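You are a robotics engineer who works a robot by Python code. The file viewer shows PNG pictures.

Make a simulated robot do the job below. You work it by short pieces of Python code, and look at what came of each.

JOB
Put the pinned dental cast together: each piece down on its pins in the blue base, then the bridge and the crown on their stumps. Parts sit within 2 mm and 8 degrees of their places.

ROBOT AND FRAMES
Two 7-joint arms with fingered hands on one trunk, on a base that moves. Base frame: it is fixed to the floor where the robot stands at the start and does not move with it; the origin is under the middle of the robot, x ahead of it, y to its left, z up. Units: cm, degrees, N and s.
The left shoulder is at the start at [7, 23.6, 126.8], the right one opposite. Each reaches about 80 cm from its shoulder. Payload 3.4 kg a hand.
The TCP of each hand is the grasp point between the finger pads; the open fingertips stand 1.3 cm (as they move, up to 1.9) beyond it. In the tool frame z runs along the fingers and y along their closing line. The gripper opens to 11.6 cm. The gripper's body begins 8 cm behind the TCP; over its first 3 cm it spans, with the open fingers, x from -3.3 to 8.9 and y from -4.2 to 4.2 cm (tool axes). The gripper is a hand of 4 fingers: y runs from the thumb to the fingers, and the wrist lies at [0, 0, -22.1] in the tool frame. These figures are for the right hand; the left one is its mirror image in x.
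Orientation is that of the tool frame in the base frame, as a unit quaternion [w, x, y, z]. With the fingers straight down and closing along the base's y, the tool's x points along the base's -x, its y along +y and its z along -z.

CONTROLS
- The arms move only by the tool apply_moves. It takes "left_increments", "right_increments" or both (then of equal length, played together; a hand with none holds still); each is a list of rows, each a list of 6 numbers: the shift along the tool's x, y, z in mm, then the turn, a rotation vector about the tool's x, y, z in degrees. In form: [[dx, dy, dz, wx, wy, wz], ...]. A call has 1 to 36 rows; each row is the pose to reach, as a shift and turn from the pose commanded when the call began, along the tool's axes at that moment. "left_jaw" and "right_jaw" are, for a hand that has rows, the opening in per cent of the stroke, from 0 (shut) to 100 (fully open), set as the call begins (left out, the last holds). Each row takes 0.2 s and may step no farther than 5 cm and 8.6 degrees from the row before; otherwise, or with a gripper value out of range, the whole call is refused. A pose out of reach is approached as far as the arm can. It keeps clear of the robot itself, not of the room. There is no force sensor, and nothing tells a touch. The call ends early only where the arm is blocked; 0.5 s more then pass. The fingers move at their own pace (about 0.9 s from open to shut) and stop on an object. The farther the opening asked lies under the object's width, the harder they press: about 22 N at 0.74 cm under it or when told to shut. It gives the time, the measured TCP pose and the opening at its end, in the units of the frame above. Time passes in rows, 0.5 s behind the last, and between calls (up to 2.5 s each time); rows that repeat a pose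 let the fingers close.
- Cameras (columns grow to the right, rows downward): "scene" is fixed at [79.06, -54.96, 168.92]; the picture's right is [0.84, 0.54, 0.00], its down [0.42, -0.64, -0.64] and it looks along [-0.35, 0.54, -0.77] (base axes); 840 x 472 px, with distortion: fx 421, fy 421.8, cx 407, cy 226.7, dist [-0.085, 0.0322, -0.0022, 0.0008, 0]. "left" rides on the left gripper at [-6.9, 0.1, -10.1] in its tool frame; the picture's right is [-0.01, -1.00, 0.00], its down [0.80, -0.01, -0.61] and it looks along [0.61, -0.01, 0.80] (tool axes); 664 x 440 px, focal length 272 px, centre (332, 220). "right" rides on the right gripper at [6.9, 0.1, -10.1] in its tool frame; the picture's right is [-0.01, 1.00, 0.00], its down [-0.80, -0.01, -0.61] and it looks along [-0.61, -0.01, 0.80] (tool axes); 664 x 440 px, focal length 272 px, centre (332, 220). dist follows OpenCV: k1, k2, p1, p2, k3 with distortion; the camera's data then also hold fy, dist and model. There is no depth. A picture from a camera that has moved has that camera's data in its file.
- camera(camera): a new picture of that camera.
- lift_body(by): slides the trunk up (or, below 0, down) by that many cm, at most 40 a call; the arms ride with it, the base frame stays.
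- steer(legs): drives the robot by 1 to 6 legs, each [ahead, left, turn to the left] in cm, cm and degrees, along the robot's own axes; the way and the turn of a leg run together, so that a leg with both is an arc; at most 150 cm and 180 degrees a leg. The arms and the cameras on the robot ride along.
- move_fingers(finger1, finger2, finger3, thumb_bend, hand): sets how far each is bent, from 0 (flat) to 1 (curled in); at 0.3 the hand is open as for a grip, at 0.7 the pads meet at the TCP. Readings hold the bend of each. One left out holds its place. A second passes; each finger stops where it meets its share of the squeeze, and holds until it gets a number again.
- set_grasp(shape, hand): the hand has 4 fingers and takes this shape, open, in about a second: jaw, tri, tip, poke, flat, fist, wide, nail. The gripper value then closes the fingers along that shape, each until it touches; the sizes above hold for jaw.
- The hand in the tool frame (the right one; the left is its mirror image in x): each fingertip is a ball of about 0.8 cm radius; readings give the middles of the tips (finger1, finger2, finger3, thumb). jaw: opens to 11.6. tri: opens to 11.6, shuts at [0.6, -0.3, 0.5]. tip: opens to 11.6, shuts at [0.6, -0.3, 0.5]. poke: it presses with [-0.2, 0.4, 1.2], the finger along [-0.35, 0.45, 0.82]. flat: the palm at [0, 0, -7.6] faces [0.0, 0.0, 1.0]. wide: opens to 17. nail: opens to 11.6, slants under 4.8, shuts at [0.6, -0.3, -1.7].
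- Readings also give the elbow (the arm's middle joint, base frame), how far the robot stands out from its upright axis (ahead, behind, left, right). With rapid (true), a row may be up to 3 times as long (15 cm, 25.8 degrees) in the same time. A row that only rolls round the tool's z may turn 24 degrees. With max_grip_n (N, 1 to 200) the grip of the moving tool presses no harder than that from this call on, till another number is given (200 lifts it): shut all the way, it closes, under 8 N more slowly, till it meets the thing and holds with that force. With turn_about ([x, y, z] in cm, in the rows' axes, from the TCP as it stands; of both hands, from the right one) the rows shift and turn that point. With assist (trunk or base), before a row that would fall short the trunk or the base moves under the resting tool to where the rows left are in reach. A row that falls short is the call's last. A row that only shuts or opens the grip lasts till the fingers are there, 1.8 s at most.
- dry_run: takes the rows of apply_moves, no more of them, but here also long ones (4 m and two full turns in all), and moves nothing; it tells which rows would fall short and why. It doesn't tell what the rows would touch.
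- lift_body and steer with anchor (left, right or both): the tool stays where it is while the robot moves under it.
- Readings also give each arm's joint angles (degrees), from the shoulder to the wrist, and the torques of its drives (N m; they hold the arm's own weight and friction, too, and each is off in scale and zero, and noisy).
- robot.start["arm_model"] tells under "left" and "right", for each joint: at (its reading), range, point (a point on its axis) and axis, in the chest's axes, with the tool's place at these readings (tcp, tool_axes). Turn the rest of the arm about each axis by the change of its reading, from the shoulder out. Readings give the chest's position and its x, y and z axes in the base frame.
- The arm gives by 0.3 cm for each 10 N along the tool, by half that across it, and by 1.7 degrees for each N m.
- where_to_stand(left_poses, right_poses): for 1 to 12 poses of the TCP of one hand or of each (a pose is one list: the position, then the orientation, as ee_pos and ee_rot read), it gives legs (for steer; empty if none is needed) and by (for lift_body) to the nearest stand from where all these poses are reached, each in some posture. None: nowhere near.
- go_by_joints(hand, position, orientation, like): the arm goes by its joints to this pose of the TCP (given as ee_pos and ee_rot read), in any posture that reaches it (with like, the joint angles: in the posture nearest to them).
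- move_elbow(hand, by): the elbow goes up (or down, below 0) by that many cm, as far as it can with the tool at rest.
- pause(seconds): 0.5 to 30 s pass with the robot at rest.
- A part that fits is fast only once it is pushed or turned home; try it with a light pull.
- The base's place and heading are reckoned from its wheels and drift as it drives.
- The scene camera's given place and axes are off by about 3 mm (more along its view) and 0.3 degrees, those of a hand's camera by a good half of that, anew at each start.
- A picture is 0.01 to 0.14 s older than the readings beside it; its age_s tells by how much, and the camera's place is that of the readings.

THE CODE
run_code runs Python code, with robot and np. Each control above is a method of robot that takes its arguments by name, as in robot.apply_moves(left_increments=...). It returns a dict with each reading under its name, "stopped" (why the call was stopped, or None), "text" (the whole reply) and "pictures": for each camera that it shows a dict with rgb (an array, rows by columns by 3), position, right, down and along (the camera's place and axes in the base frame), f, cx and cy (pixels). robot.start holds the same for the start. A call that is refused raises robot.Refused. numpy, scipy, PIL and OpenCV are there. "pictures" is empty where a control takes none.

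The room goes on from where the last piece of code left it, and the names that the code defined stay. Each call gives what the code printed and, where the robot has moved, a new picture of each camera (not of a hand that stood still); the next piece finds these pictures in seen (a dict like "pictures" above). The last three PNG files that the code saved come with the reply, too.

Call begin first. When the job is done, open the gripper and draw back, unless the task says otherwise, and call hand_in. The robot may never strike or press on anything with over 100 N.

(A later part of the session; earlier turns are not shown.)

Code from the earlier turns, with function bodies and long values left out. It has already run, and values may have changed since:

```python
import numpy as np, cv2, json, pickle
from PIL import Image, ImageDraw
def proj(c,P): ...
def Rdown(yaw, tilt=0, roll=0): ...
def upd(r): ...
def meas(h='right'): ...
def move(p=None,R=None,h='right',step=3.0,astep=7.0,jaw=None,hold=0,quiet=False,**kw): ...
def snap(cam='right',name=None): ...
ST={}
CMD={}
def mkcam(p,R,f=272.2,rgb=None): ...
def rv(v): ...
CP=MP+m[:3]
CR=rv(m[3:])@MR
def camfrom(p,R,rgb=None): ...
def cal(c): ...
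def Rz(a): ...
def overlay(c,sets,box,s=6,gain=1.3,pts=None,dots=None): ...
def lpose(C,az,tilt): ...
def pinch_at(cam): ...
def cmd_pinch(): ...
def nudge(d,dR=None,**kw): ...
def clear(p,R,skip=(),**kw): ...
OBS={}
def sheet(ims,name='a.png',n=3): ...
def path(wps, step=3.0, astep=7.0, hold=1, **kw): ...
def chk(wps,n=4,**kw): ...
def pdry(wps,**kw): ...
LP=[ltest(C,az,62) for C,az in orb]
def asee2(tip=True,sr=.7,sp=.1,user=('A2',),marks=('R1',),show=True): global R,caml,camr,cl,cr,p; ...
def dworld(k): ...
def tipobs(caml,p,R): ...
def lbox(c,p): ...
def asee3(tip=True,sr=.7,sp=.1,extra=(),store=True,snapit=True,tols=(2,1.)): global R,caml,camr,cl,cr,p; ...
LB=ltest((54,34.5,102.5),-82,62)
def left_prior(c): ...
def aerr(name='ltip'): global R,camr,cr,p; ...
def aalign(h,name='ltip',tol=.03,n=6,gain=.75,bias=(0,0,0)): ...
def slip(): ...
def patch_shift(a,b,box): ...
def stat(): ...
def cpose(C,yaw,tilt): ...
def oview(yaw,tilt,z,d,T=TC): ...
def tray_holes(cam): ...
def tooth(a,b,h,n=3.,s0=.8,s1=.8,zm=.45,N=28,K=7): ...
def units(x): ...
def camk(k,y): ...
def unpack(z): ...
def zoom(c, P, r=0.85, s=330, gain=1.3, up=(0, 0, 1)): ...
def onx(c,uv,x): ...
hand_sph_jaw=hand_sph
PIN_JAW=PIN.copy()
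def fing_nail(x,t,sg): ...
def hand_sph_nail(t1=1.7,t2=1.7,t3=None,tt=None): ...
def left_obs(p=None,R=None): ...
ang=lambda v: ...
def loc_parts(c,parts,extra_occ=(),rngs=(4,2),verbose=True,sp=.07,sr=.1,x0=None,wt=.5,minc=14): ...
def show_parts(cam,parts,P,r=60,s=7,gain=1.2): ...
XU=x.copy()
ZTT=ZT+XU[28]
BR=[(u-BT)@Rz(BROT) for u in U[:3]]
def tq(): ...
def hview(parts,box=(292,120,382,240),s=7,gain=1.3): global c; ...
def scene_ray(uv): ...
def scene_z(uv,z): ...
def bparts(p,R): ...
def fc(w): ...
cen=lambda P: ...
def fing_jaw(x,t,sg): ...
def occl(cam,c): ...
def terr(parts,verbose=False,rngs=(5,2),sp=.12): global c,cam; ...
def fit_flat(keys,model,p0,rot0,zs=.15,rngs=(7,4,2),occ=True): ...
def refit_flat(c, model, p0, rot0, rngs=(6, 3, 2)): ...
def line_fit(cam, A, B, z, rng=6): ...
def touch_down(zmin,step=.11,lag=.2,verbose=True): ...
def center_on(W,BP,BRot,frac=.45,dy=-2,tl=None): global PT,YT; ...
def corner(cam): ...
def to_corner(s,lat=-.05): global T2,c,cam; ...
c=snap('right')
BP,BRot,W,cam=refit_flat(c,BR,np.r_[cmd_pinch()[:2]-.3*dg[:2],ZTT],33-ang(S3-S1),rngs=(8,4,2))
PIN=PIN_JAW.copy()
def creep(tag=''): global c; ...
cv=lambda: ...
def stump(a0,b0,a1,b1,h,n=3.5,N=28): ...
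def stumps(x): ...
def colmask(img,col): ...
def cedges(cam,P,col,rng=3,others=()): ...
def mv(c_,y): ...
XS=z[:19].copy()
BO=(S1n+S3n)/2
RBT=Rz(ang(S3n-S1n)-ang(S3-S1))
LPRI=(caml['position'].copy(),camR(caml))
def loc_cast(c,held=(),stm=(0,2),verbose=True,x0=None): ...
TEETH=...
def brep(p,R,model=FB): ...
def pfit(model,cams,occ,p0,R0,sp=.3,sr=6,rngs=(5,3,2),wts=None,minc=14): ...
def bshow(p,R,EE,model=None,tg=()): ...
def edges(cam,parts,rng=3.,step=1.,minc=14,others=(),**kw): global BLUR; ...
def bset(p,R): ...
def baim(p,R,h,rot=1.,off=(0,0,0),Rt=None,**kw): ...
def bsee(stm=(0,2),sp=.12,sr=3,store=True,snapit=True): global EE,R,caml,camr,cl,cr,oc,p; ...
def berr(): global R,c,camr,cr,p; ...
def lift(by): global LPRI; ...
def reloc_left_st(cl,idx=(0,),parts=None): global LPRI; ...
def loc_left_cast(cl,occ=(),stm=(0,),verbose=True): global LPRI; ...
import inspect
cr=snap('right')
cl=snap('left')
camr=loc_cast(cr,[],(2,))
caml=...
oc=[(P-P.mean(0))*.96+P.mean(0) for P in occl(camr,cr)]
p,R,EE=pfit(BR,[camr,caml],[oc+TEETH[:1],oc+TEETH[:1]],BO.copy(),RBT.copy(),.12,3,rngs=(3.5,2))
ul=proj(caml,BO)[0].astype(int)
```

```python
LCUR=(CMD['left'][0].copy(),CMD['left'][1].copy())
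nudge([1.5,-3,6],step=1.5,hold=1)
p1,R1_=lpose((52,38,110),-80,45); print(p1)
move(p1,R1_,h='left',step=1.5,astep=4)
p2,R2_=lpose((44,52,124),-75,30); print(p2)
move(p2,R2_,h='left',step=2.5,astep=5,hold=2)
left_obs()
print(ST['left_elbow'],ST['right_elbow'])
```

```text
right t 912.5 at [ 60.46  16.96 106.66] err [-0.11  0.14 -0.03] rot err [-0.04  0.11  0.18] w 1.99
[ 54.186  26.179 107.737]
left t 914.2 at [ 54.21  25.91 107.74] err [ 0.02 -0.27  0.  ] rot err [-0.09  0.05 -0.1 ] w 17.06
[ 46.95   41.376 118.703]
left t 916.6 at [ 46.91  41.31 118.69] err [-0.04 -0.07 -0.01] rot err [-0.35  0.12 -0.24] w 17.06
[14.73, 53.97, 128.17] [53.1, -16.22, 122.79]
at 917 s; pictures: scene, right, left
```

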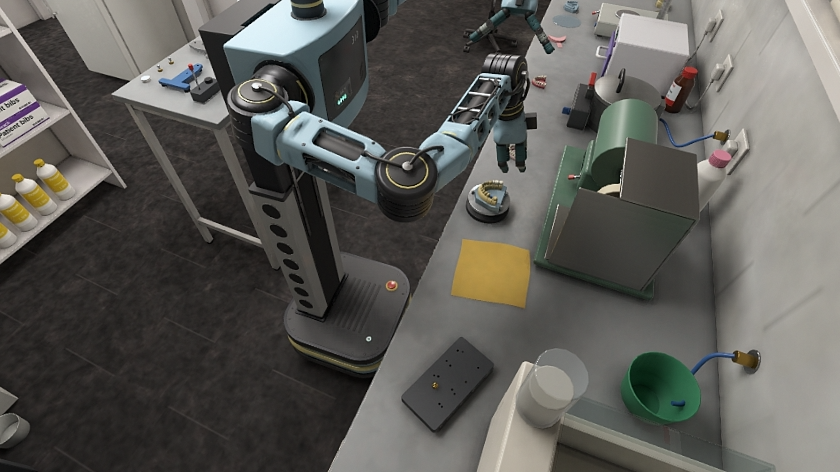

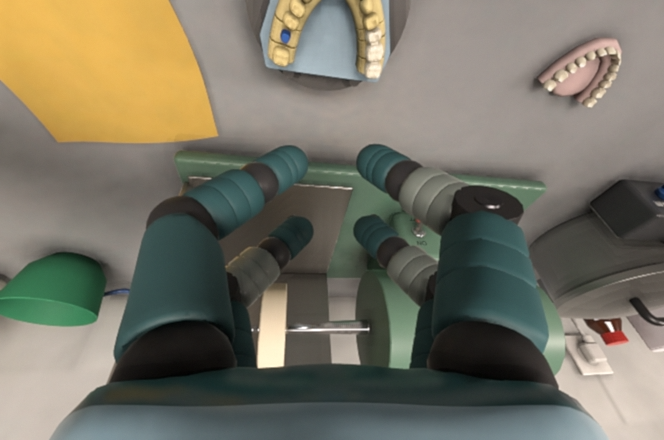

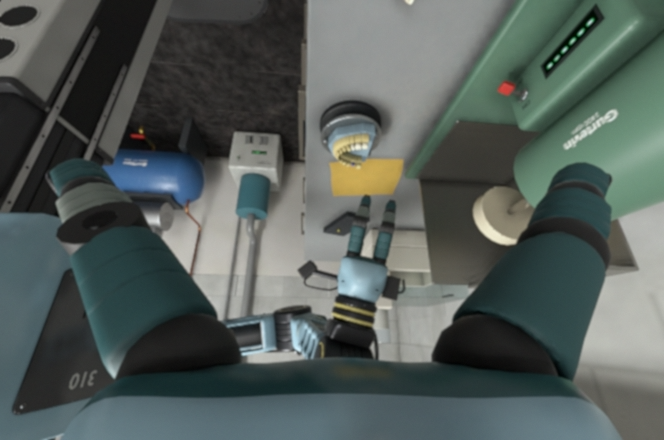

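```python
move(jaw=40,max_grip_n=200,quiet=True)
upd(robot.move_fingers(finger1=0,finger2=0,finger3=0,thumb_bend=0,hand='right')); print(ST['right_fingertips'])
PON=(BR[1]@RBT.T+BO); PT2=np.r_[PON[:,:2].mean(0),PON[:,2].max()]; print(PT2)
def near(T,yaw,h=4.7,d=3.5,tilt=-32): return oview(yaw,tilt,T[2]+h,d,T)
def camclear(P,R):
    from scipy.spatial import cKDTree
    p=P-R@PIN; B=np.array([[x,y,z] for x in np.linspace(5,8.9,5) for y in np.linspace(-2.5,2.5,6) for z in np.linspace(-12,-8,5)])@R.T+p
    return {k:round(float(cKDTree(v).query(B)[0].min()),1) for k,v in OBS.items() if cKDTree(v).query(B)[0].min()<4}
cur=(cmd_pinch(),CMD['right'][1])
W=[near(PT2,22,8,3.5),near(PT2,22),near(PT2,-20,5.5),near(PT2,-68)]
chk([cur]+W,t1=9.3,t2=9.3); print([camclear(*w) for w in W]); pdry(W,step=2)
```

```text
[[1.87, 7.36, -0.17], [-1.85, 7.45, -0.09], [-1.89, -7.32, -0.01], [1.84, -9.11, -0.99]]
[56.993 18.98  97.233]
[ 60.3  18.  103.4] {}
[ 61.6  19.6 101.2] {}
[62.9 21.3 98.9] {}
[62.9 21.3 97.8] {}
[62.9 21.3 96.7] {}
[62.9 21.3 95.6] {}
[62.9 19.8 95.8] {'R2': 2.46}
[62.9 18.2 96.1] {'R2': 2.36}
[62.9 16.7 96.4] {}
[61.7 15.5 96.1] {'lathe': 2.13}
[60.5 14.3 95.8] {'lathe': 2.43}
[59.3 13.  95.6] {}
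[{}, {'base': 3.9, 'L1': 3.4, 'arch': 1.7, 'bridge': 3.2}, {'arch': 3.3, 'bridge': 3.9}, {'L3': 3.8, 'L1': 3.9, 'arch': 3.5, 'bridge': 3.5}]
20 every row is in reach | right fingertips at the last pose, as now bent (base frame): [[66.0, 16.1, 96.1], [67.2, 13.1, 98.1], [53.5, 7.6, 98.1], [50.5, 10.4, 96.8]]
at 919 s; pictures: scene, right
```

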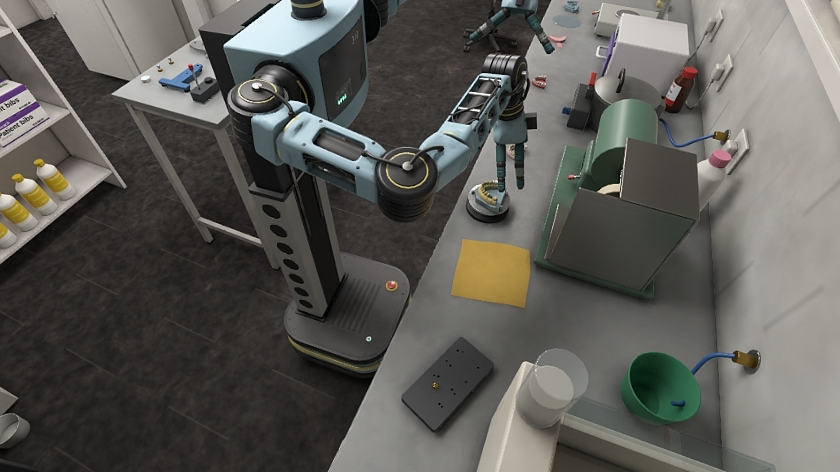

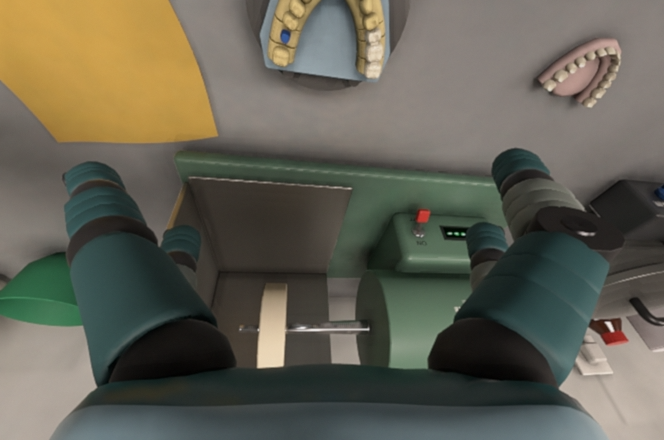

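```python
upd(robot.move_fingers(finger1=0,finger2=0,finger3=0,thumb_bend=0,hand='right')); print(ST['right_fingertips'])
NV={}
path([near(PT2,22,8,3.5)],step=1.5,astep=4); 
path([near(PT2,22,5.0,3.6)],step=.7,hold=3); NV['p22']=snap('right')
sheet([zoom(cal(NV['p22']),PT2-[0,0,.3],r=1.6,s=900,gain=1.0)],'a.png',1)
```

```text
[[1.96, 9.14, -1.12], [-1.9, 9.05, -1.18], [-1.84, -9.19, -1.14], [1.9, -9.17, -1.13]]
t 922.4 err [-0.    0.11  0.07] w 16.87 [75.1, 6.1, -88.4, 85.9, 44.4, -79.3, -15.4]
t 924.1 err [-0.12 -0.02 -0.17] w 16.87 [73.6, 6.0, -91.6, 84.6, 42.7, -76.0, -13.5]
at 924 s; pictures: scene, right, a.png
```

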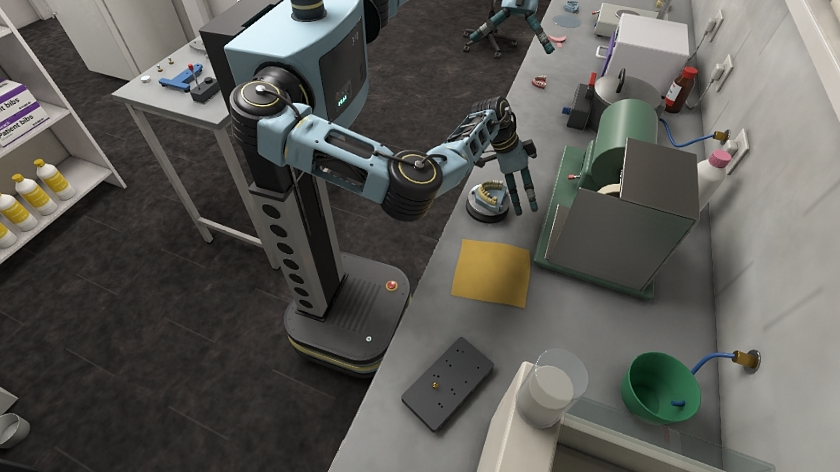

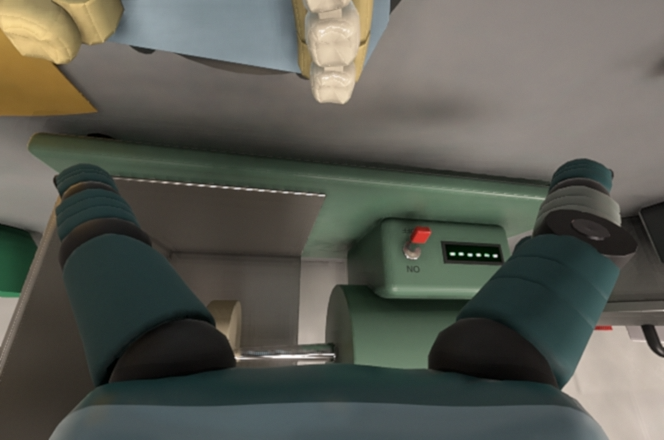

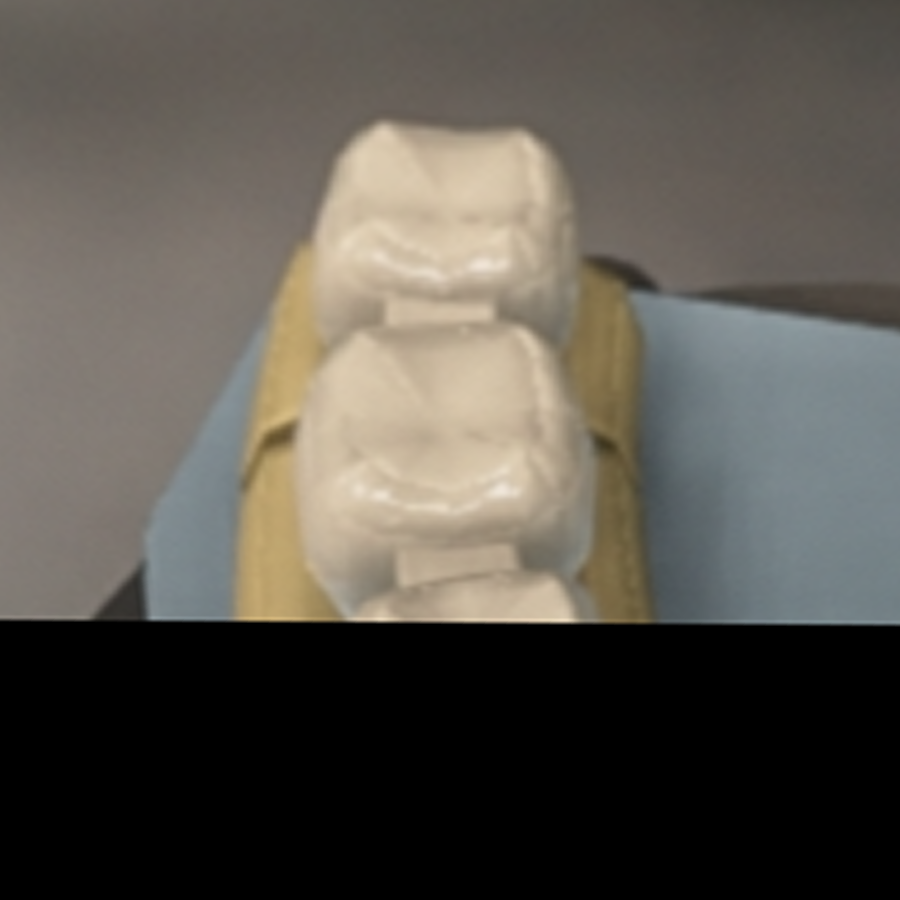

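```python
cur=(cmd_pinch(),CMD['right'][1])
W=[near(PT2,22,8,5.5),near(PT2,-23,8,6.5),near(PT2,-68,8,4.5),near(PT2,-68,5.0,3.6)]
chk([cur]+W,t1=9.3,t2=9.3); print([camclear(*w) for w in W]); pdry(W,step=2)
```

```text
[62.3 21.  96.9] {}
[61.7 20.8 97.9] {}
[61.1 20.5 98.9] {}
[60.7 19.5 98.9] {}
[60.4 18.6 98.9] {}
[60.1 17.6 98.9] {}
[59.7 16.4 98.9] {}
[59.3 15.2 98.9] {}
[58.9 14.  98.9] {}
[59.  13.7 97.9] {}
[59.1 13.4 96.9] {}
[59.2 13.1 95.9] {}
[{}, {}, {}, {'arch': 3.8, 'bridge': 3.8}]
18 every row is in reach | right fingertips at the last pose, as now bent (base frame): [[67.4, 17.4, 97.3], [68.6, 14.4, 99.3], [51.4, 7.5, 99.3], [50.3, 10.5, 97.2]]
at 924 s; pictures: scene
```

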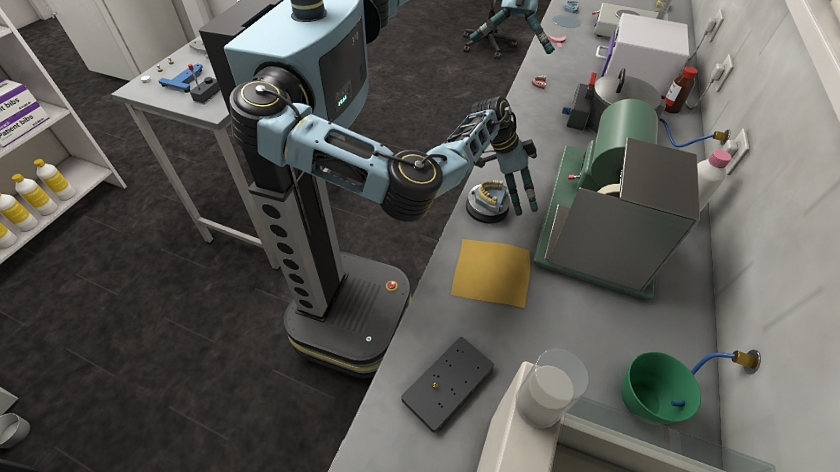

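```python
path(W[:1],step=1,hold=3); NV['p22b']=snap('right')
path(W[1:3],step=1.5,astep=5,hold=1)
path(W[3:],step=.7,hold=3); NV['p-68']=snap('right')
path([near(PT2,-68,4.6,7.5)],step=.7,hold=3); NV['p-68lo']=snap('right')
print(ST['right_elbow'])
sheet([zoom(cal(NV[k]),PT2-[0,0,.3],r=1.6,s=750,gain=1.0) for k in('p-68','p-68lo')],'a.png',2)
```

```text
t 925.6 err [ 0.    0.16 -0.12] w 16.87 [75.6, 7.9, -89.6, 91.4, 44.3, -81.2, -11.8]
t 929.9 err [-0.05  0.15  0.01] w 16.87 [87.0, -9.4, -102.0, 63.5, 78.8, -107.2, 63.8]
t 931.6 err [-0.05  0.17 -0.1 ] w 16.87 [84.0, -8.4, -103.7, 63.3, 76.6, -104.7, 63.9]
t 933.5 err [-0.19 -0.07  0.02] w 16.87 [81.8, -17.3, -103.5, 52.6, 75.6, -104.8, 62.3]
[47.88, -2.79, 123.03]
at 934 s; pictures: scene, right, a.png
```

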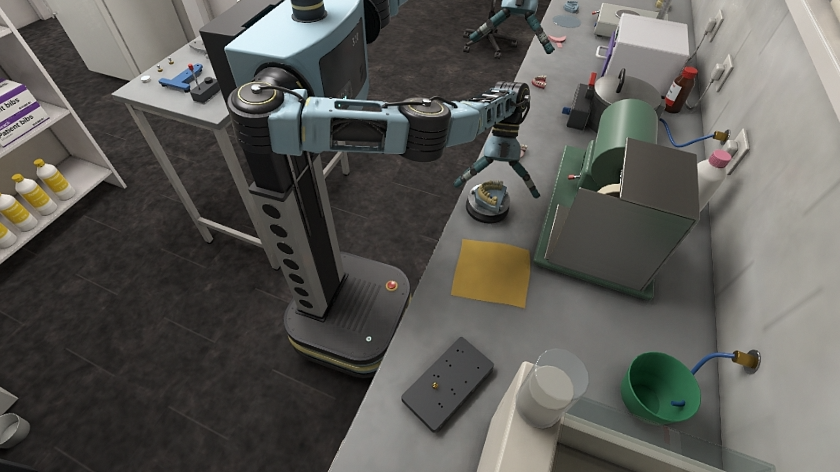

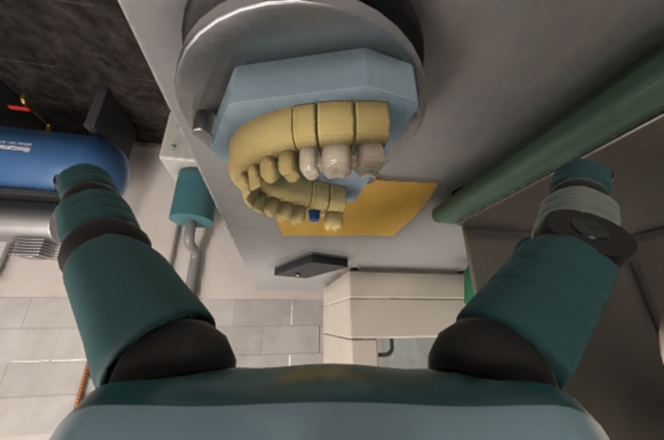

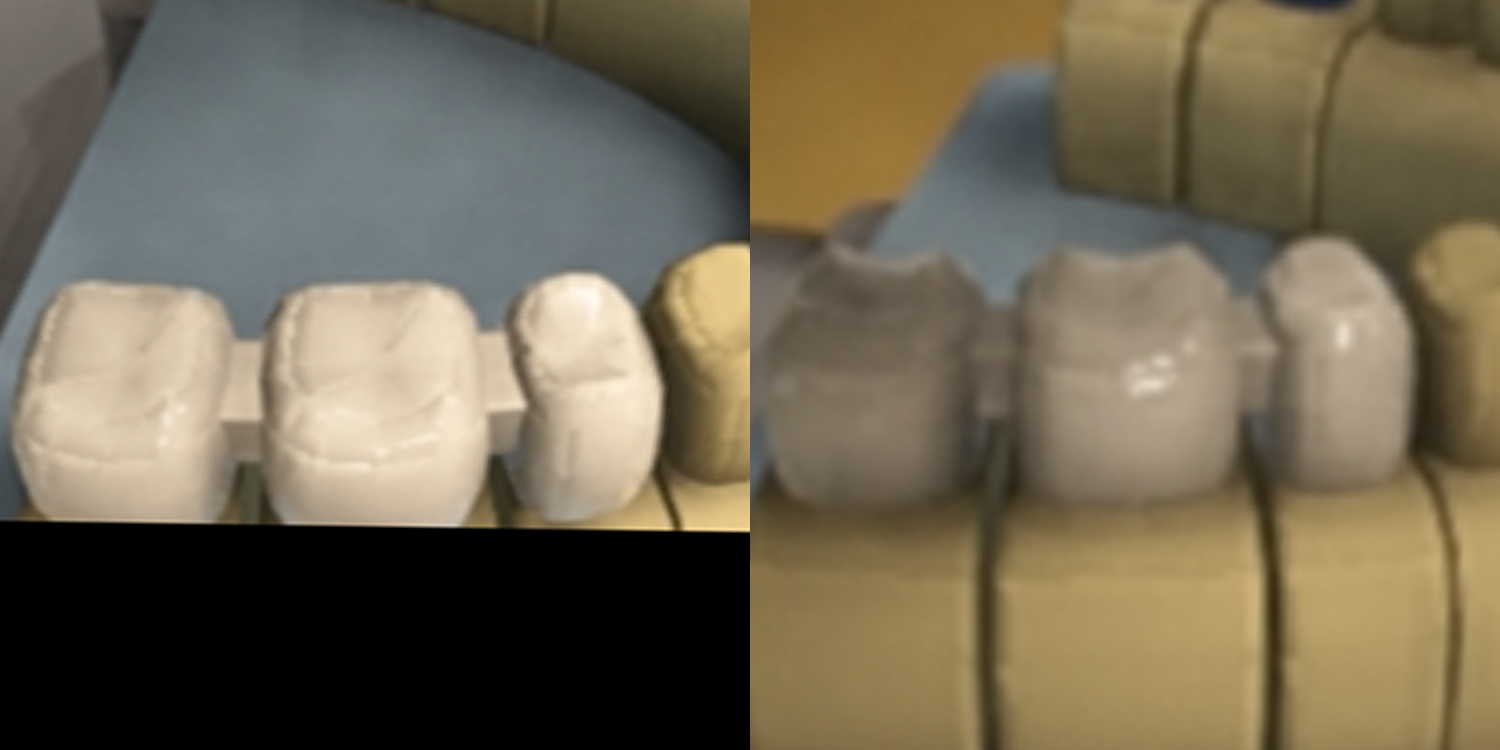

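```python
path([near(PT2,-68,12,4)],step=1.2,hold=1)
CT2=np.array([68.499,-30.381,92.69])
cur=(cmd_pinch(),CMD['right'][1])
W=[(np.array([60,0,106.]),Rdown(-60,-30)),near(CT2,-27,13,6),near(CT2,-27,5.0,3.6)]
chk([cur]+W,t1=9.3,t2=9.3); print([camclear(*w) for w in W]); pdry(W,step=2.5)
for y in(63,-117,-27,-72,18):
    for h,d in((5,3.6),(4.6,7.5),(5.8,4.2)):
        w=near(CT2,y,h,d); print(y,h,d,w[0].round(1),clear(w[0]-w[1]@PIN,w[1],t1=9.3,t2=9.3),camclear(*w))
```

```text
t 935.5 err [-0.13 -0.07 -0.05] w 16.87 [93.3, -7.4, -102.2, 67.5, 84.3, -108.5, 64.5]
[ 59.4   9.  103.9] {}
[ 59.7   4.5 105. ] {}
[ 60.   0. 106.] {}
[ 64.  -10.7 103.8] {}
[ 67.9 -21.5 101.6] {}
[ 71.9 -32.2  99.3] {}
[ 72.6 -32.6  96.7] {'box': 2.29}
[ 73.3 -33.   94. ] {'box': 1.66}
[ 74.  -33.3  91.3] {'tray': 1.39, 'box': 1.01, 'table': 1.82}
[{}, {}, {'crown': 3.8, 'tray': 2.9}]
24 every row is in reach | right fingertips at the last pose, as now bent (base frame): [[77.4, -24.7, 92.7], [80.2, -26.2, 94.8], [71.7, -42.7, 94.8], [69.0, -41.1, 92.7]]
63 5 3.6 [ 71.4 -24.8  91.3] {'box': 0.28, 'table': 1.82} {'crown': 3.8, 'tray': 2.9}
63 4.6 7.5 [ 69.7 -28.3  90.9] {'tray': 2.23, 'box': 0.82, 'table': 1.42} {'tray': 2.9}
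63 5.8 4.2 [ 71.2 -25.4  92.1] {'box': -0.15} {'tray': 3.7}
-117 5 3.6 [ 65.6 -35.9  91.3] {'tray': 1.6, 'table': 1.82} {'crown': 3.8, 'tray': 2.9}
-117 4.6 7.5 [ 67.3 -32.4  90.9] {'tray': 1.85, 'table': 1.42} {'tray': 2.5}
-117 5.8 4.2 [ 65.8 -35.4  92.1] {'tray': 2.09} {'tray': 3.7}
-27 5 3.6 [ 74.  -33.3  91.3] {'tray': 1.39, 'box': 1.01, 'table': 1.82} {'crown': 3.8, 'tray': 2.9}
-27 4.6 7.5 [ 70.6 -31.5  90.9] {'tray': -0.5, 'table': 1.42} {}
-27 5.8 4.2 [ 73.5 -33.   92.1] {'tray': 1.47, 'box': 1.47} {'tray': 3.8}
-72 5 3.6 [ 70.3 -36.4  91.3] {'box': 0.92, 'table': 1.82} {'crown': 3.8, 'tray': 2.9}
-72 4.6 7.5 [ 69.1 -32.7  90.9] {'tray': 1.64, 'box': 1.43, 'table': 1.42} {'tray': 2.5}
-72 5.8 4.2 [ 70.2 -35.8  92.1] {'box': 0.98} {'tray': 3.7}
18 5 3.6 [ 74.5 -28.5  91.3] {'tray': -0.1, 'box': 1.59, 'table': 1.82} {'crown': 3.8, 'tray': 2.9}
18 4.6 7.5 [ 70.8 -29.7  90.9] {'tray': -0.41, 'table': 1.42} {'tray': 3.6}
18 5.8 4.2 [ 73.9 -28.7  92.1] {'tray': 0.7, 'box': 2.15} {'tray': 3.7}
at 936 s; pictures: scene, right
```

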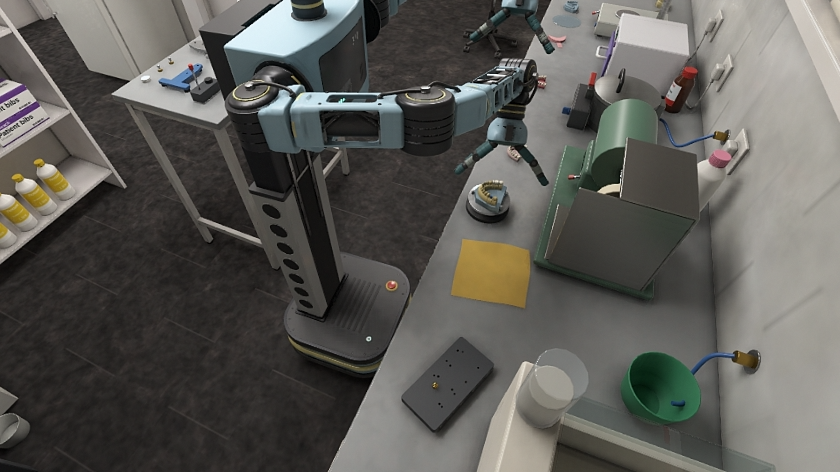

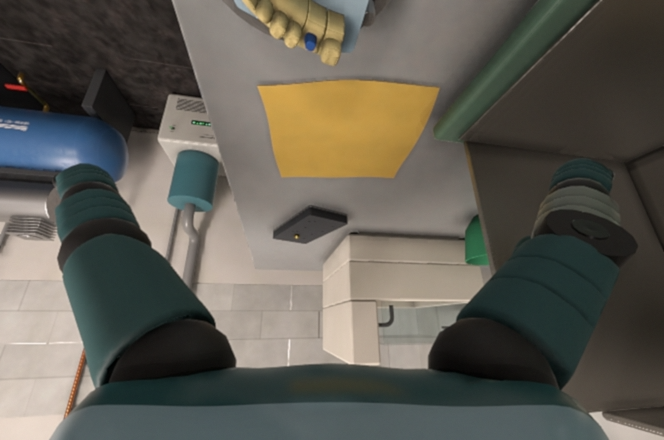

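```python
path([(np.array([62,-5,106.]),Rdown(-45,-30))],step=2.5,hold=1)
upd(robot.set_grasp(shape='nail',hand='right')); move(jaw=16,hold=6)
hand_sph=hand_sph_nail; PIN=np.array([1.88,0,-1.82]); FING=fing_nail
print(ST['right_fingertips'])
for y in(63,-117,-27,-207):
    for h,d,t in((5.5,3.96,-33),(4.6,7.5,-45),(5.8,4.2,-32)):
        w=near(CT2,y,h,d,t); print(y,h,d,t,w[0].round(1),clear(w[0]-w[1]@PIN,w[1]),camclear(*w),proj(camfrom(w[0]-w[1]@PIN,w[1]),CT2-[0,0,.4]).round())
```

```text
t 937.8 err [-0.17  0.22 -0.16] w 16.87 [111.4, 35.4, -113.8, 116.2, 79.7, -94.3, 46.4]
right t 941.7 at [ 62.79  -5.78 107.24] err [-0.19  0.2  -0.16] rot err [-0.14 -0.3   0.08] w 1.84
[[1.92, 1.66, -1.76], [-1.89, 1.7, -1.72], [-1.95, -1.72, -1.75], [1.89, -1.62, -1.7]]
63 5.5 3.96 -33 [ 70.7 -26.2  94. ] {'tray': 0.95, 'box': 2.04} {'tray': 3.4} [[333.  24.]]
63 4.6 7.5 -45 [ 69.5 -28.7  95. ] {'crown': 2.23, 'tray': 1.99} {'tray': 2.6} [[333.  90.]]
63 5.8 4.2 -32 [ 70.6 -26.5  94.1] {'tray': 1.09, 'box': 2.11} {'tray': 3.7} [[333.  32.]]
-117 5.5 3.96 -33 [ 66.2 -34.6  94. ] {'tray': 0.95} {'tray': 3.4} [[333.  24.]]
-117 4.6 7.5 -45 [ 67.5 -32.   95. ] {'crown': 2.23, 'tray': 1.99} {'tray': 2.4} [[333.  90.]]
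-117 5.8 4.2 -32 [ 66.4 -34.3  94.1] {'tray': 1.09} {'tray': 3.7} [[333.  32.]]
-27 5.5 3.96 -33 [ 72.7 -32.6  94. ] {'tray': 0.95, 'box': 1.96} {'tray': 3.4} [[333.  24.]]
-27 4.6 7.5 -45 [ 70.2 -31.3  95. ] {'crown': 2.23, 'tray': 1.99} {} [[333.  90.]]
-27 5.8 4.2 -32 [ 72.4 -32.5  94.1] {'tray': 1.09, 'box': 2.22} {'tray': 3.8} [[333.  32.]]
-207 5.5 3.96 -33 [ 64.3 -28.1  94. ] {'tray': 1.47} {'tray': 3.4} [[333.  24.]]
-207 4.6 7.5 -45 [ 66.8 -29.4  95. ] {'crown': 2.23, 'tray': 1.99, 'box': -1.6} {'tray': 2.7, 'box': 2.5} [[333.  90.]]
-207 5.8 4.2 -32 [ 64.6 -28.3  94.1] {'tray': 1.45} {'tray': 3.7} [[333.  32.]]
at 942 s; pictures: scene, right
```

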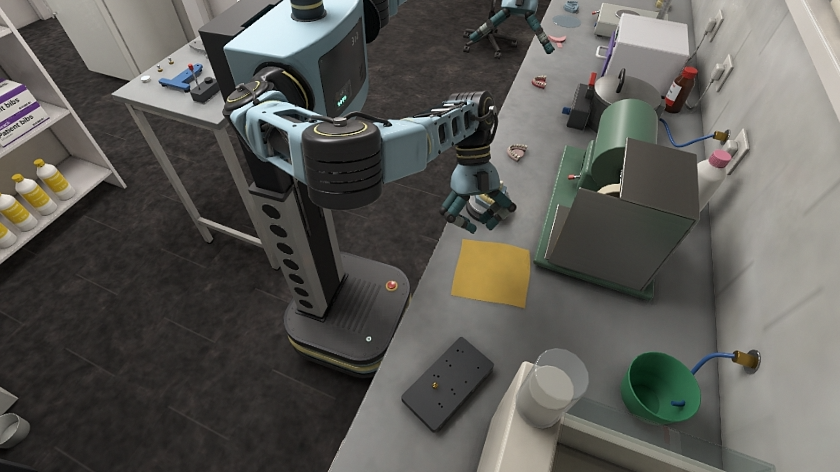

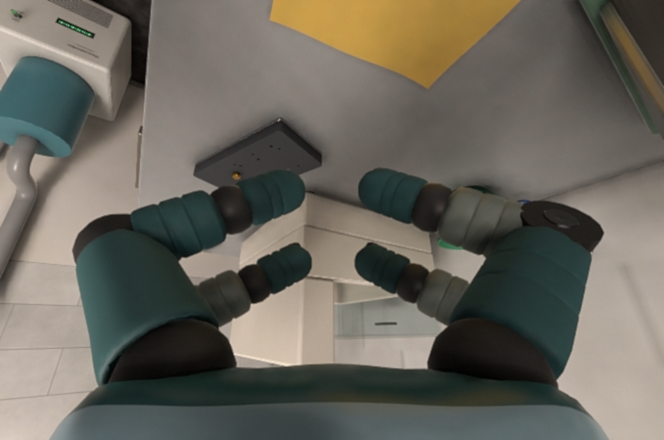

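```python
cur=(cmd_pinch(),CMD['right'][1])
W=[near(CT2,-27,11,6,-32),near(CT2,-27,5.8,4.2,-32)]
chk([cur]+W); pdry(W,step=2.5)
path(W[:1],step=2.5,astep=5); path(W[1:],step=.8,hold=3); NV['c-27']=snap('right')
path([near(CT2,-27,4.6,7.5,-45)],step=.8,astep=3,hold=3); NV['c-27lo']=snap('right')
print(ST['right_elbow'])
sheet([zoom(cal(NV[k]),CT2-[0,0,.3],r=.9,s=700,gain=1.2) for k in('c-27','c-27lo')],'a.png',2)
```

```text
[ 64.4 -13.3 105.1] {}
[ 67.6 -22.5 102.2] {}
[ 70.8 -31.7  99.3] {}
[ 71.3 -31.9  97.6] {}
[ 71.9 -32.2  95.9] {}
[ 72.4 -32.5  94.1] {'tray': 1.09, 'box': 2.22}
16 every row is in reach | right fingertips at the last pose, as now bent (base frame): [[73.1, -31.0, 94.1], [76.0, -32.4, 96.1], [74.5, -35.5, 96.1], [71.6, -34.0, 94.0]]
t 945.6 err [-0.08 -0.02  0.15] w 1.84 [101.3, 82.1, -120.1, 108.5, 51.6, -62.7, -9.1]
t 947.7 err [-0.03 -0.04  0.21] w 1.84 [94.1, 76.1, -121.9, 99.7, 49.0, -53.8, -4.9]
t 949.4 err [-0.12 -0.06 -0.01] w 1.84 [91.0, 80.1, -123.0, 112.7, 24.6, -60.9, 13.5]
[39.13, -43.29, 126.22]
at 949 s; pictures: scene, right, a.png
```

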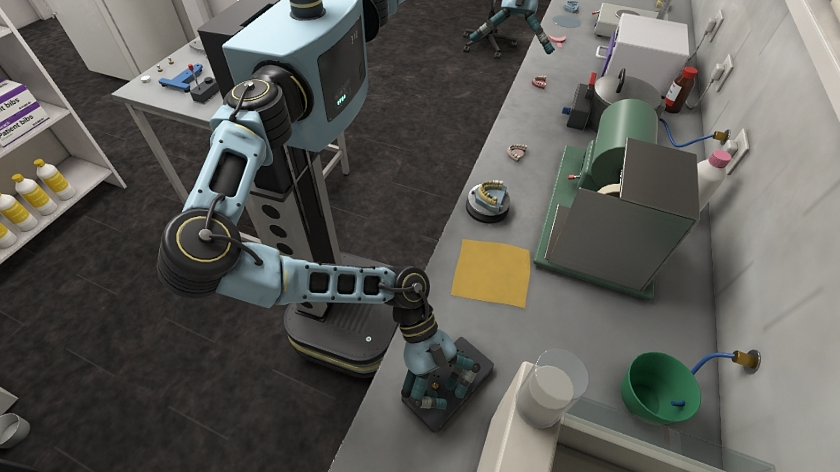

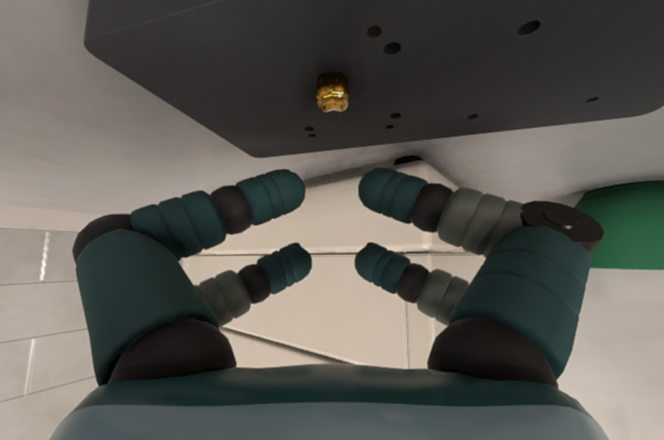

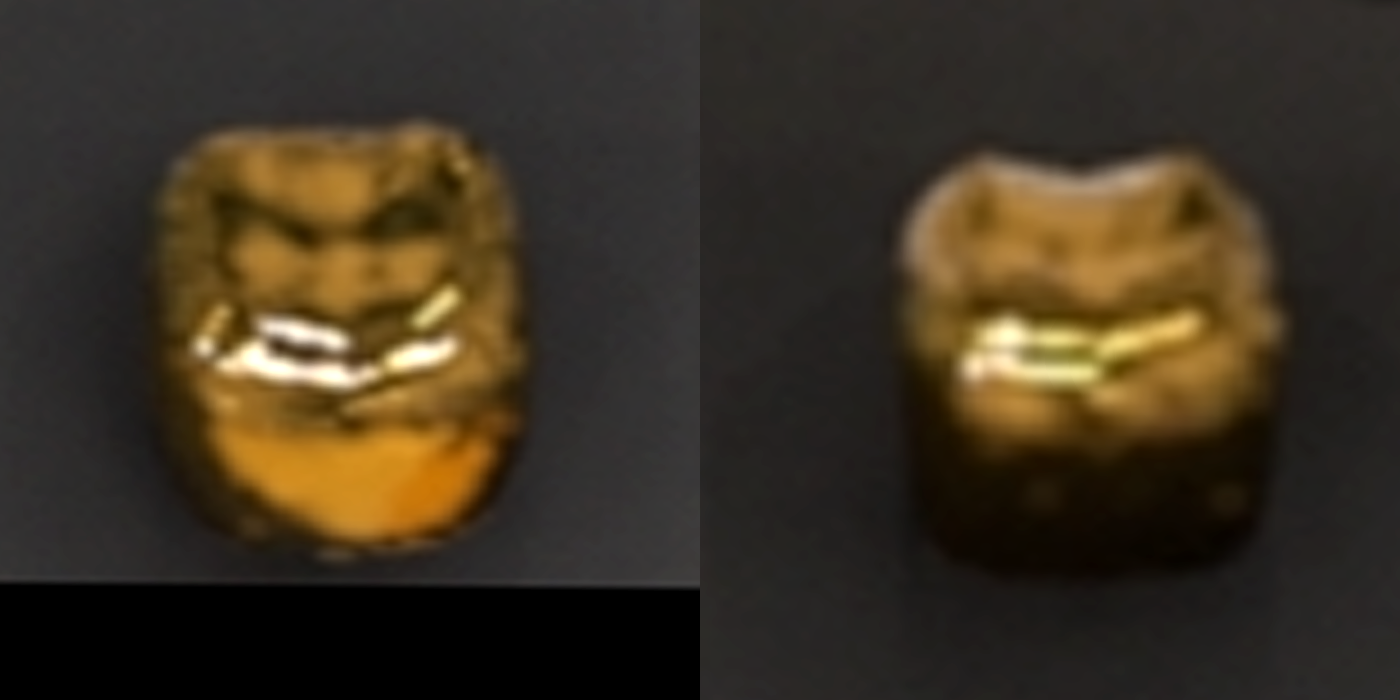

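```python
cur=(cmd_pinch(),CMD['right'][1])
W=[near(CT2,-27,8,7,-32),near(CT2,-72,8,6,-32),near(CT2,-117,8,5,-32),near(CT2,-117,5.8,4.2,-32)]
chk([cur]+W); pdry(W,step=2.5)
W2=[near(CT2,-117,9,6,-32),near(CT2,-27,9,6,-32),near(CT2,63,9,6,-32)]
chk(W2,n=7)
```

```text
[ 70.1 -31.3  95.4] {'tray': 2.42}
[ 70.  -31.3  95.9] {}
[ 69.9 -31.2  96.3] {}
[ 69.7 -31.8  96.3] {}
[ 69.5 -32.4  96.3] {}
[ 69.2 -32.9  96.3] {}
[ 68.4 -33.1  96.3] {}
[ 67.6 -33.4  96.3] {}
[ 66.8 -33.6  96.3] {}
[ 66.6 -33.8  95.6] {}
[ 66.5 -34.1  94.9] {'tray': 1.83}
[ 66.4 -34.3  94.1] {'tray': 1.09}
17 every row is in reach | right fingertips at the last pose, as now bent (base frame): [[67.8, -35.1, 94.0], [66.3, -38.0, 96.1], [63.3, -36.4, 96.1], [64.8, -33.5, 94.0]]
[ 67.8 -32.5  97.3] {}
[ 68.4 -32.4  97.3] {}
[ 69.  -32.2  97.3] {}
[ 69.6 -32.   97.3] {}
[ 70.2 -31.8  97.3] {}
[ 70.8 -31.7  97.3] {}
[ 70.6 -31.1  97.3] {}
[ 70.5 -30.5  97.3] {}
[ 70.3 -29.9  97.3] {}
[ 70.1 -29.3  97.3] {}
[ 70.  -28.7  97.3] {}
[ 69.8 -28.1  97.3] {}
at 949 s; pictures: scene
```

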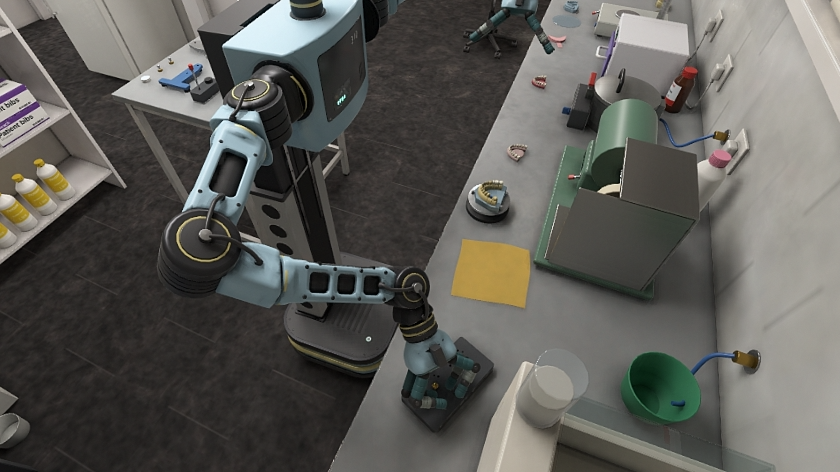

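```python
path(W[:3],step=1.5,astep=6); path(W[3:],step=.8,hold=3); NV['c-117']=snap('right')
path([near(CT2,-117,4.6,7.5,-42)],step=.8,astep=3,hold=3); NV['c-117lo']=snap('right')
print(ST['right_elbow'])
path(W2[:1],step=1.2,astep=4)
path([near(CT2,-72,9,6,-32),W2[1]],step=1.5,astep=6); path([near(CT2,18,9,6,-32),W2[2]],step=1.5,astep=6)
path([near(CT2,63,5.8,4.2,-32)],step=.8,hold=3); NV['c63']=snap('right')
path([near(CT2,63,4.6,7.5,-42)],step=.8,astep=3,hold=3); NV['c63lo']=snap('right')
sheet([zoom(cal(NV[k]),CT2-[0,0,.3],r=.8,s=480,gain=1.3) for k in('c63','c-27','c-117','c63lo','c-27lo','c-117lo')],'a.png',3)
sheet([zoom(cal(NV[k]),PT2-[0,0,.3],r=.8,s=480,gain=1.) for k in('p22','p-68','p22b','p-68lo')],'b.png',2)
```

```text
t 953.7 err [-0.06  0.17  0.13] w 1.84 [89.5, 64.0, -111.9, 84.7, 76.8, -96.0, 63.3]
t 955.0 err [-0.13  0.15  0.03] w 1.84 [86.7, 63.9, -112.3, 83.5, 76.0, -92.9, 63.4]
t 957.2 err [0.04 0.01 0.1 ] w 1.84 [85.1, 52.1, -113.2, 73.8, 76.2, -101.0, 64.7]
[48.82, -34.28, 124.73]
t 958.3 err [-0.12  0.01  0.01] w 1.84 [92.9, 62.3, -114.9, 84.5, 78.8, -96.7, 63.8]
t 962.2 err [-0.18 -0.08  0.16] w 1.84 [94.5, 81.7, -115.5, 107.5, 50.0, -60.9, -8.1]
t 965.9 err [-0.04 -0.01 -0.07] w 1.84 [89.4, 83.6, -110.6, 91.8, 117.3, -47.1, -146.4]
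t 967.6 err [-0.04 -0.11 -0.  ] w 1.84 [84.8, 78.3, -111.4, 88.3, 119.6, -41.5, -147.8]
t 969.8 err [-0.12 -0.02 -0.06] w 1.84 [78.6, 84.6, -108.1, 87.2, 139.4, -39.8, -169.7]
at 970 s; pictures: scene, right, a.png, b.png
```

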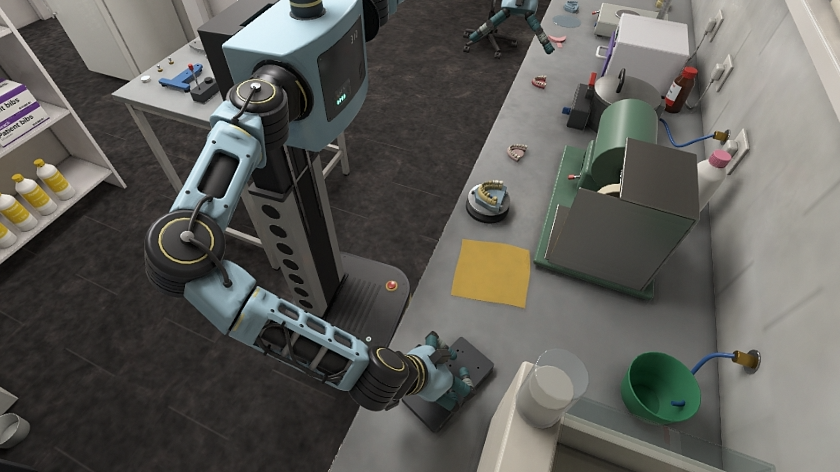

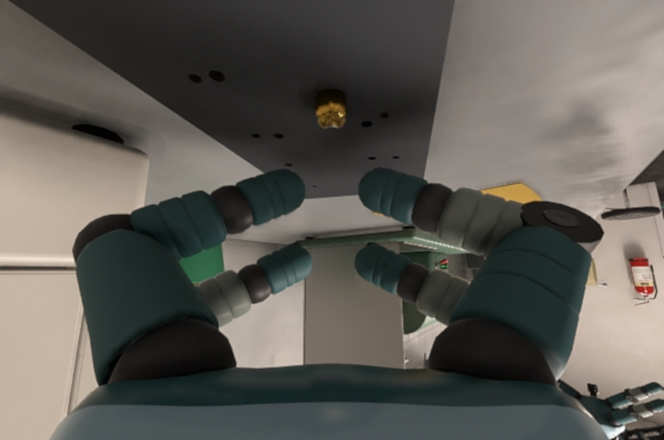

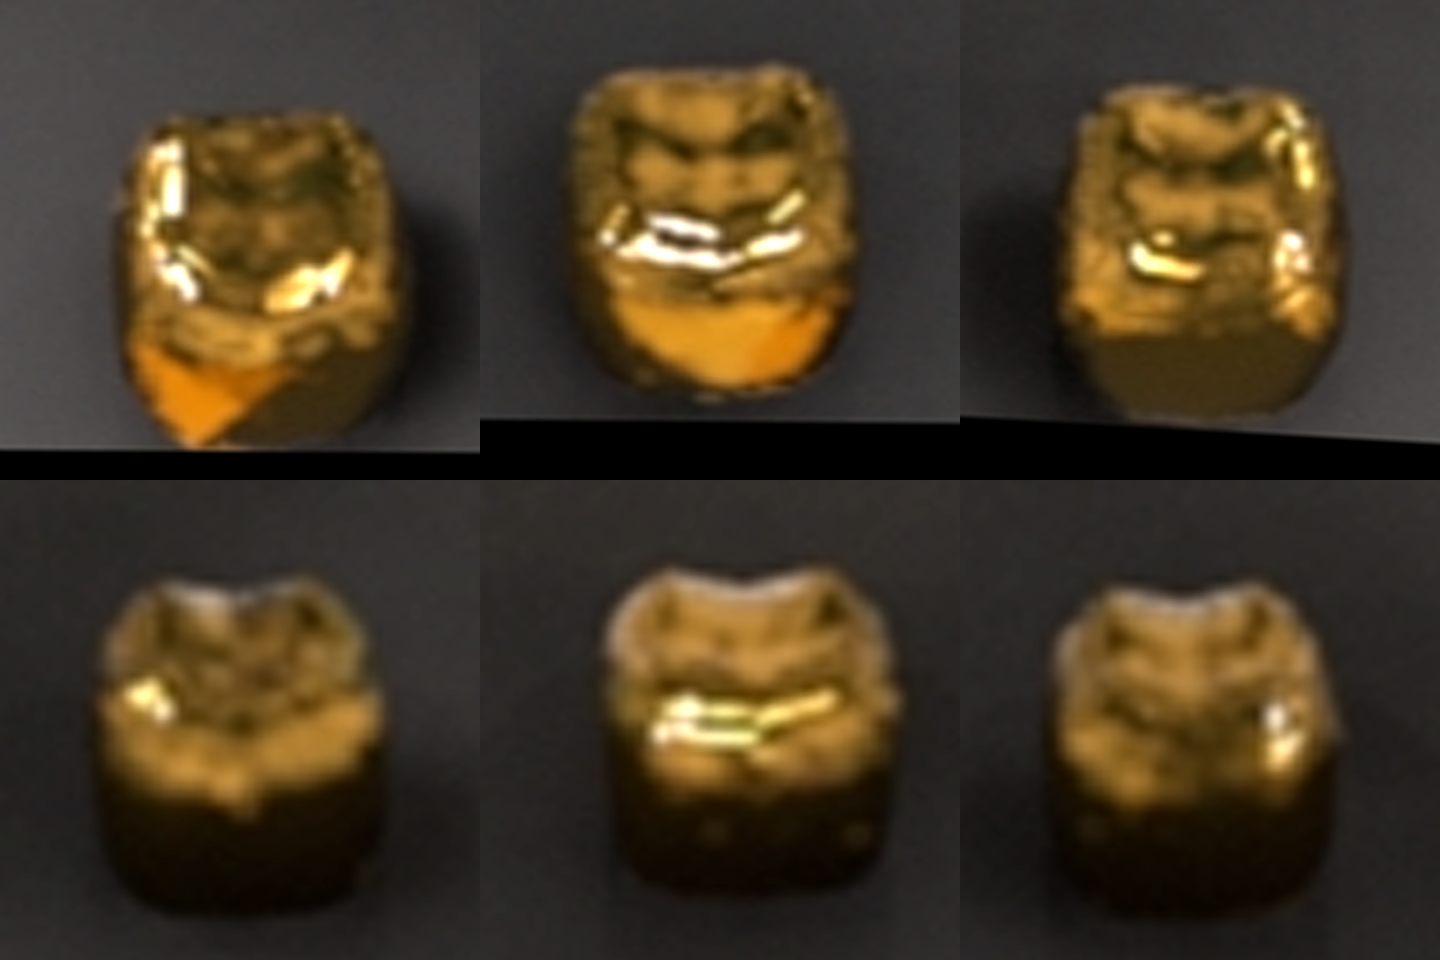

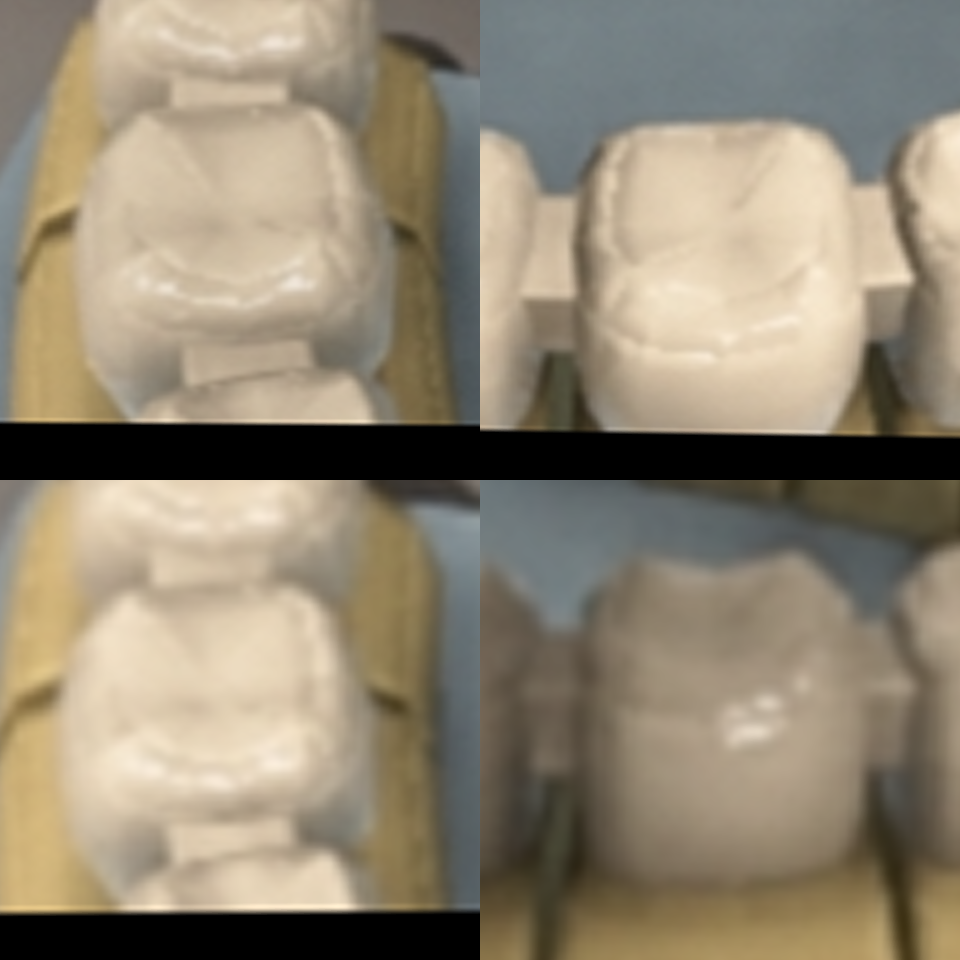

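```python
CRN=[tooth(.47,.50,.732,3.375,.852,.894,.345)]; CP0=np.array([68.499,-30.381,ZTT]); CH=-26.9
cur=(cmd_pinch(),CMD['right'][1])
W=[(CP0+[0,0,4.5],Rdown(63,-25)),(CP0+[0,0,4],Rdown(63,-3)),(CP0+[0,0,2.3],Rdown(63,-3))]
chk([cur]+W)
path(W[:2],step=1,astep=4); path(W[2:],step=.6,hold=3)
def csee(show=True):
    global c,cam,CP0,CH
    c=snap('right'); p_,h_,Wm,cam=refit_flat(c,CRN,CP0,CH); pc=pinch_at(cam); e=(p_-pc)
    ya=np.degrees(np.arctan2(-cam['tR'][1,0],-cam['tR'][0,0]))
    print('crown',p_.round(3),round(h_,1),'rel pinch (fwd,left,up)',(e@Rz(ya)).round(3),'yaw',round(ya,1),len(cam['E']))
    if show:
        u=proj(cam,p_+[0,0,.4])[0].astype(int); overlay(cam,Wm,(u[0]-50,u[1]-40,u[0]+50,u[1]+50),9,gain=1.5,pts=cam['E']).save('a.png')
    return p_,h_,e
csee()
```

```text
[ 69.1 -29.4  95.1] {'crown': 1.9, 'tray': 2.12}
[ 68.8 -29.9  95.8] {'crown': 2.25}
[ 68.5 -30.4  96.5] {}
[ 68.5 -30.4  96.3] {}
[ 68.5 -30.4  96.1] {}
[ 68.5 -30.4  96. ] {'crown': 2.49}
[ 68.5 -30.4  95.4] {'crown': 1.97, 'tray': 2.47}
[ 68.5 -30.4  94.8] {'crown': 1.48, 'tray': 1.9}
[ 68.5 -30.4  94.3] {'crown': 1.06, 'tray': 1.33}
t 972.6 err [0.08 0.15 0.21] w 1.84 [91.3, 72.9, -111.4, 89.7, 92.2, -67.0, -123.3]
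t 973.9 err [-0.05  0.07  0.03] w 1.84 [89.0, 71.8, -111.8, 88.2, 92.1, -64.5, -123.5]
crown [ 68.492 -30.428  91.958] -25.3 rel pinch (fwd,left,up) [-0.082 -0.109 -2.322] yaw 62.9 84
at 974 s; pictures: scene, right, a.png
```

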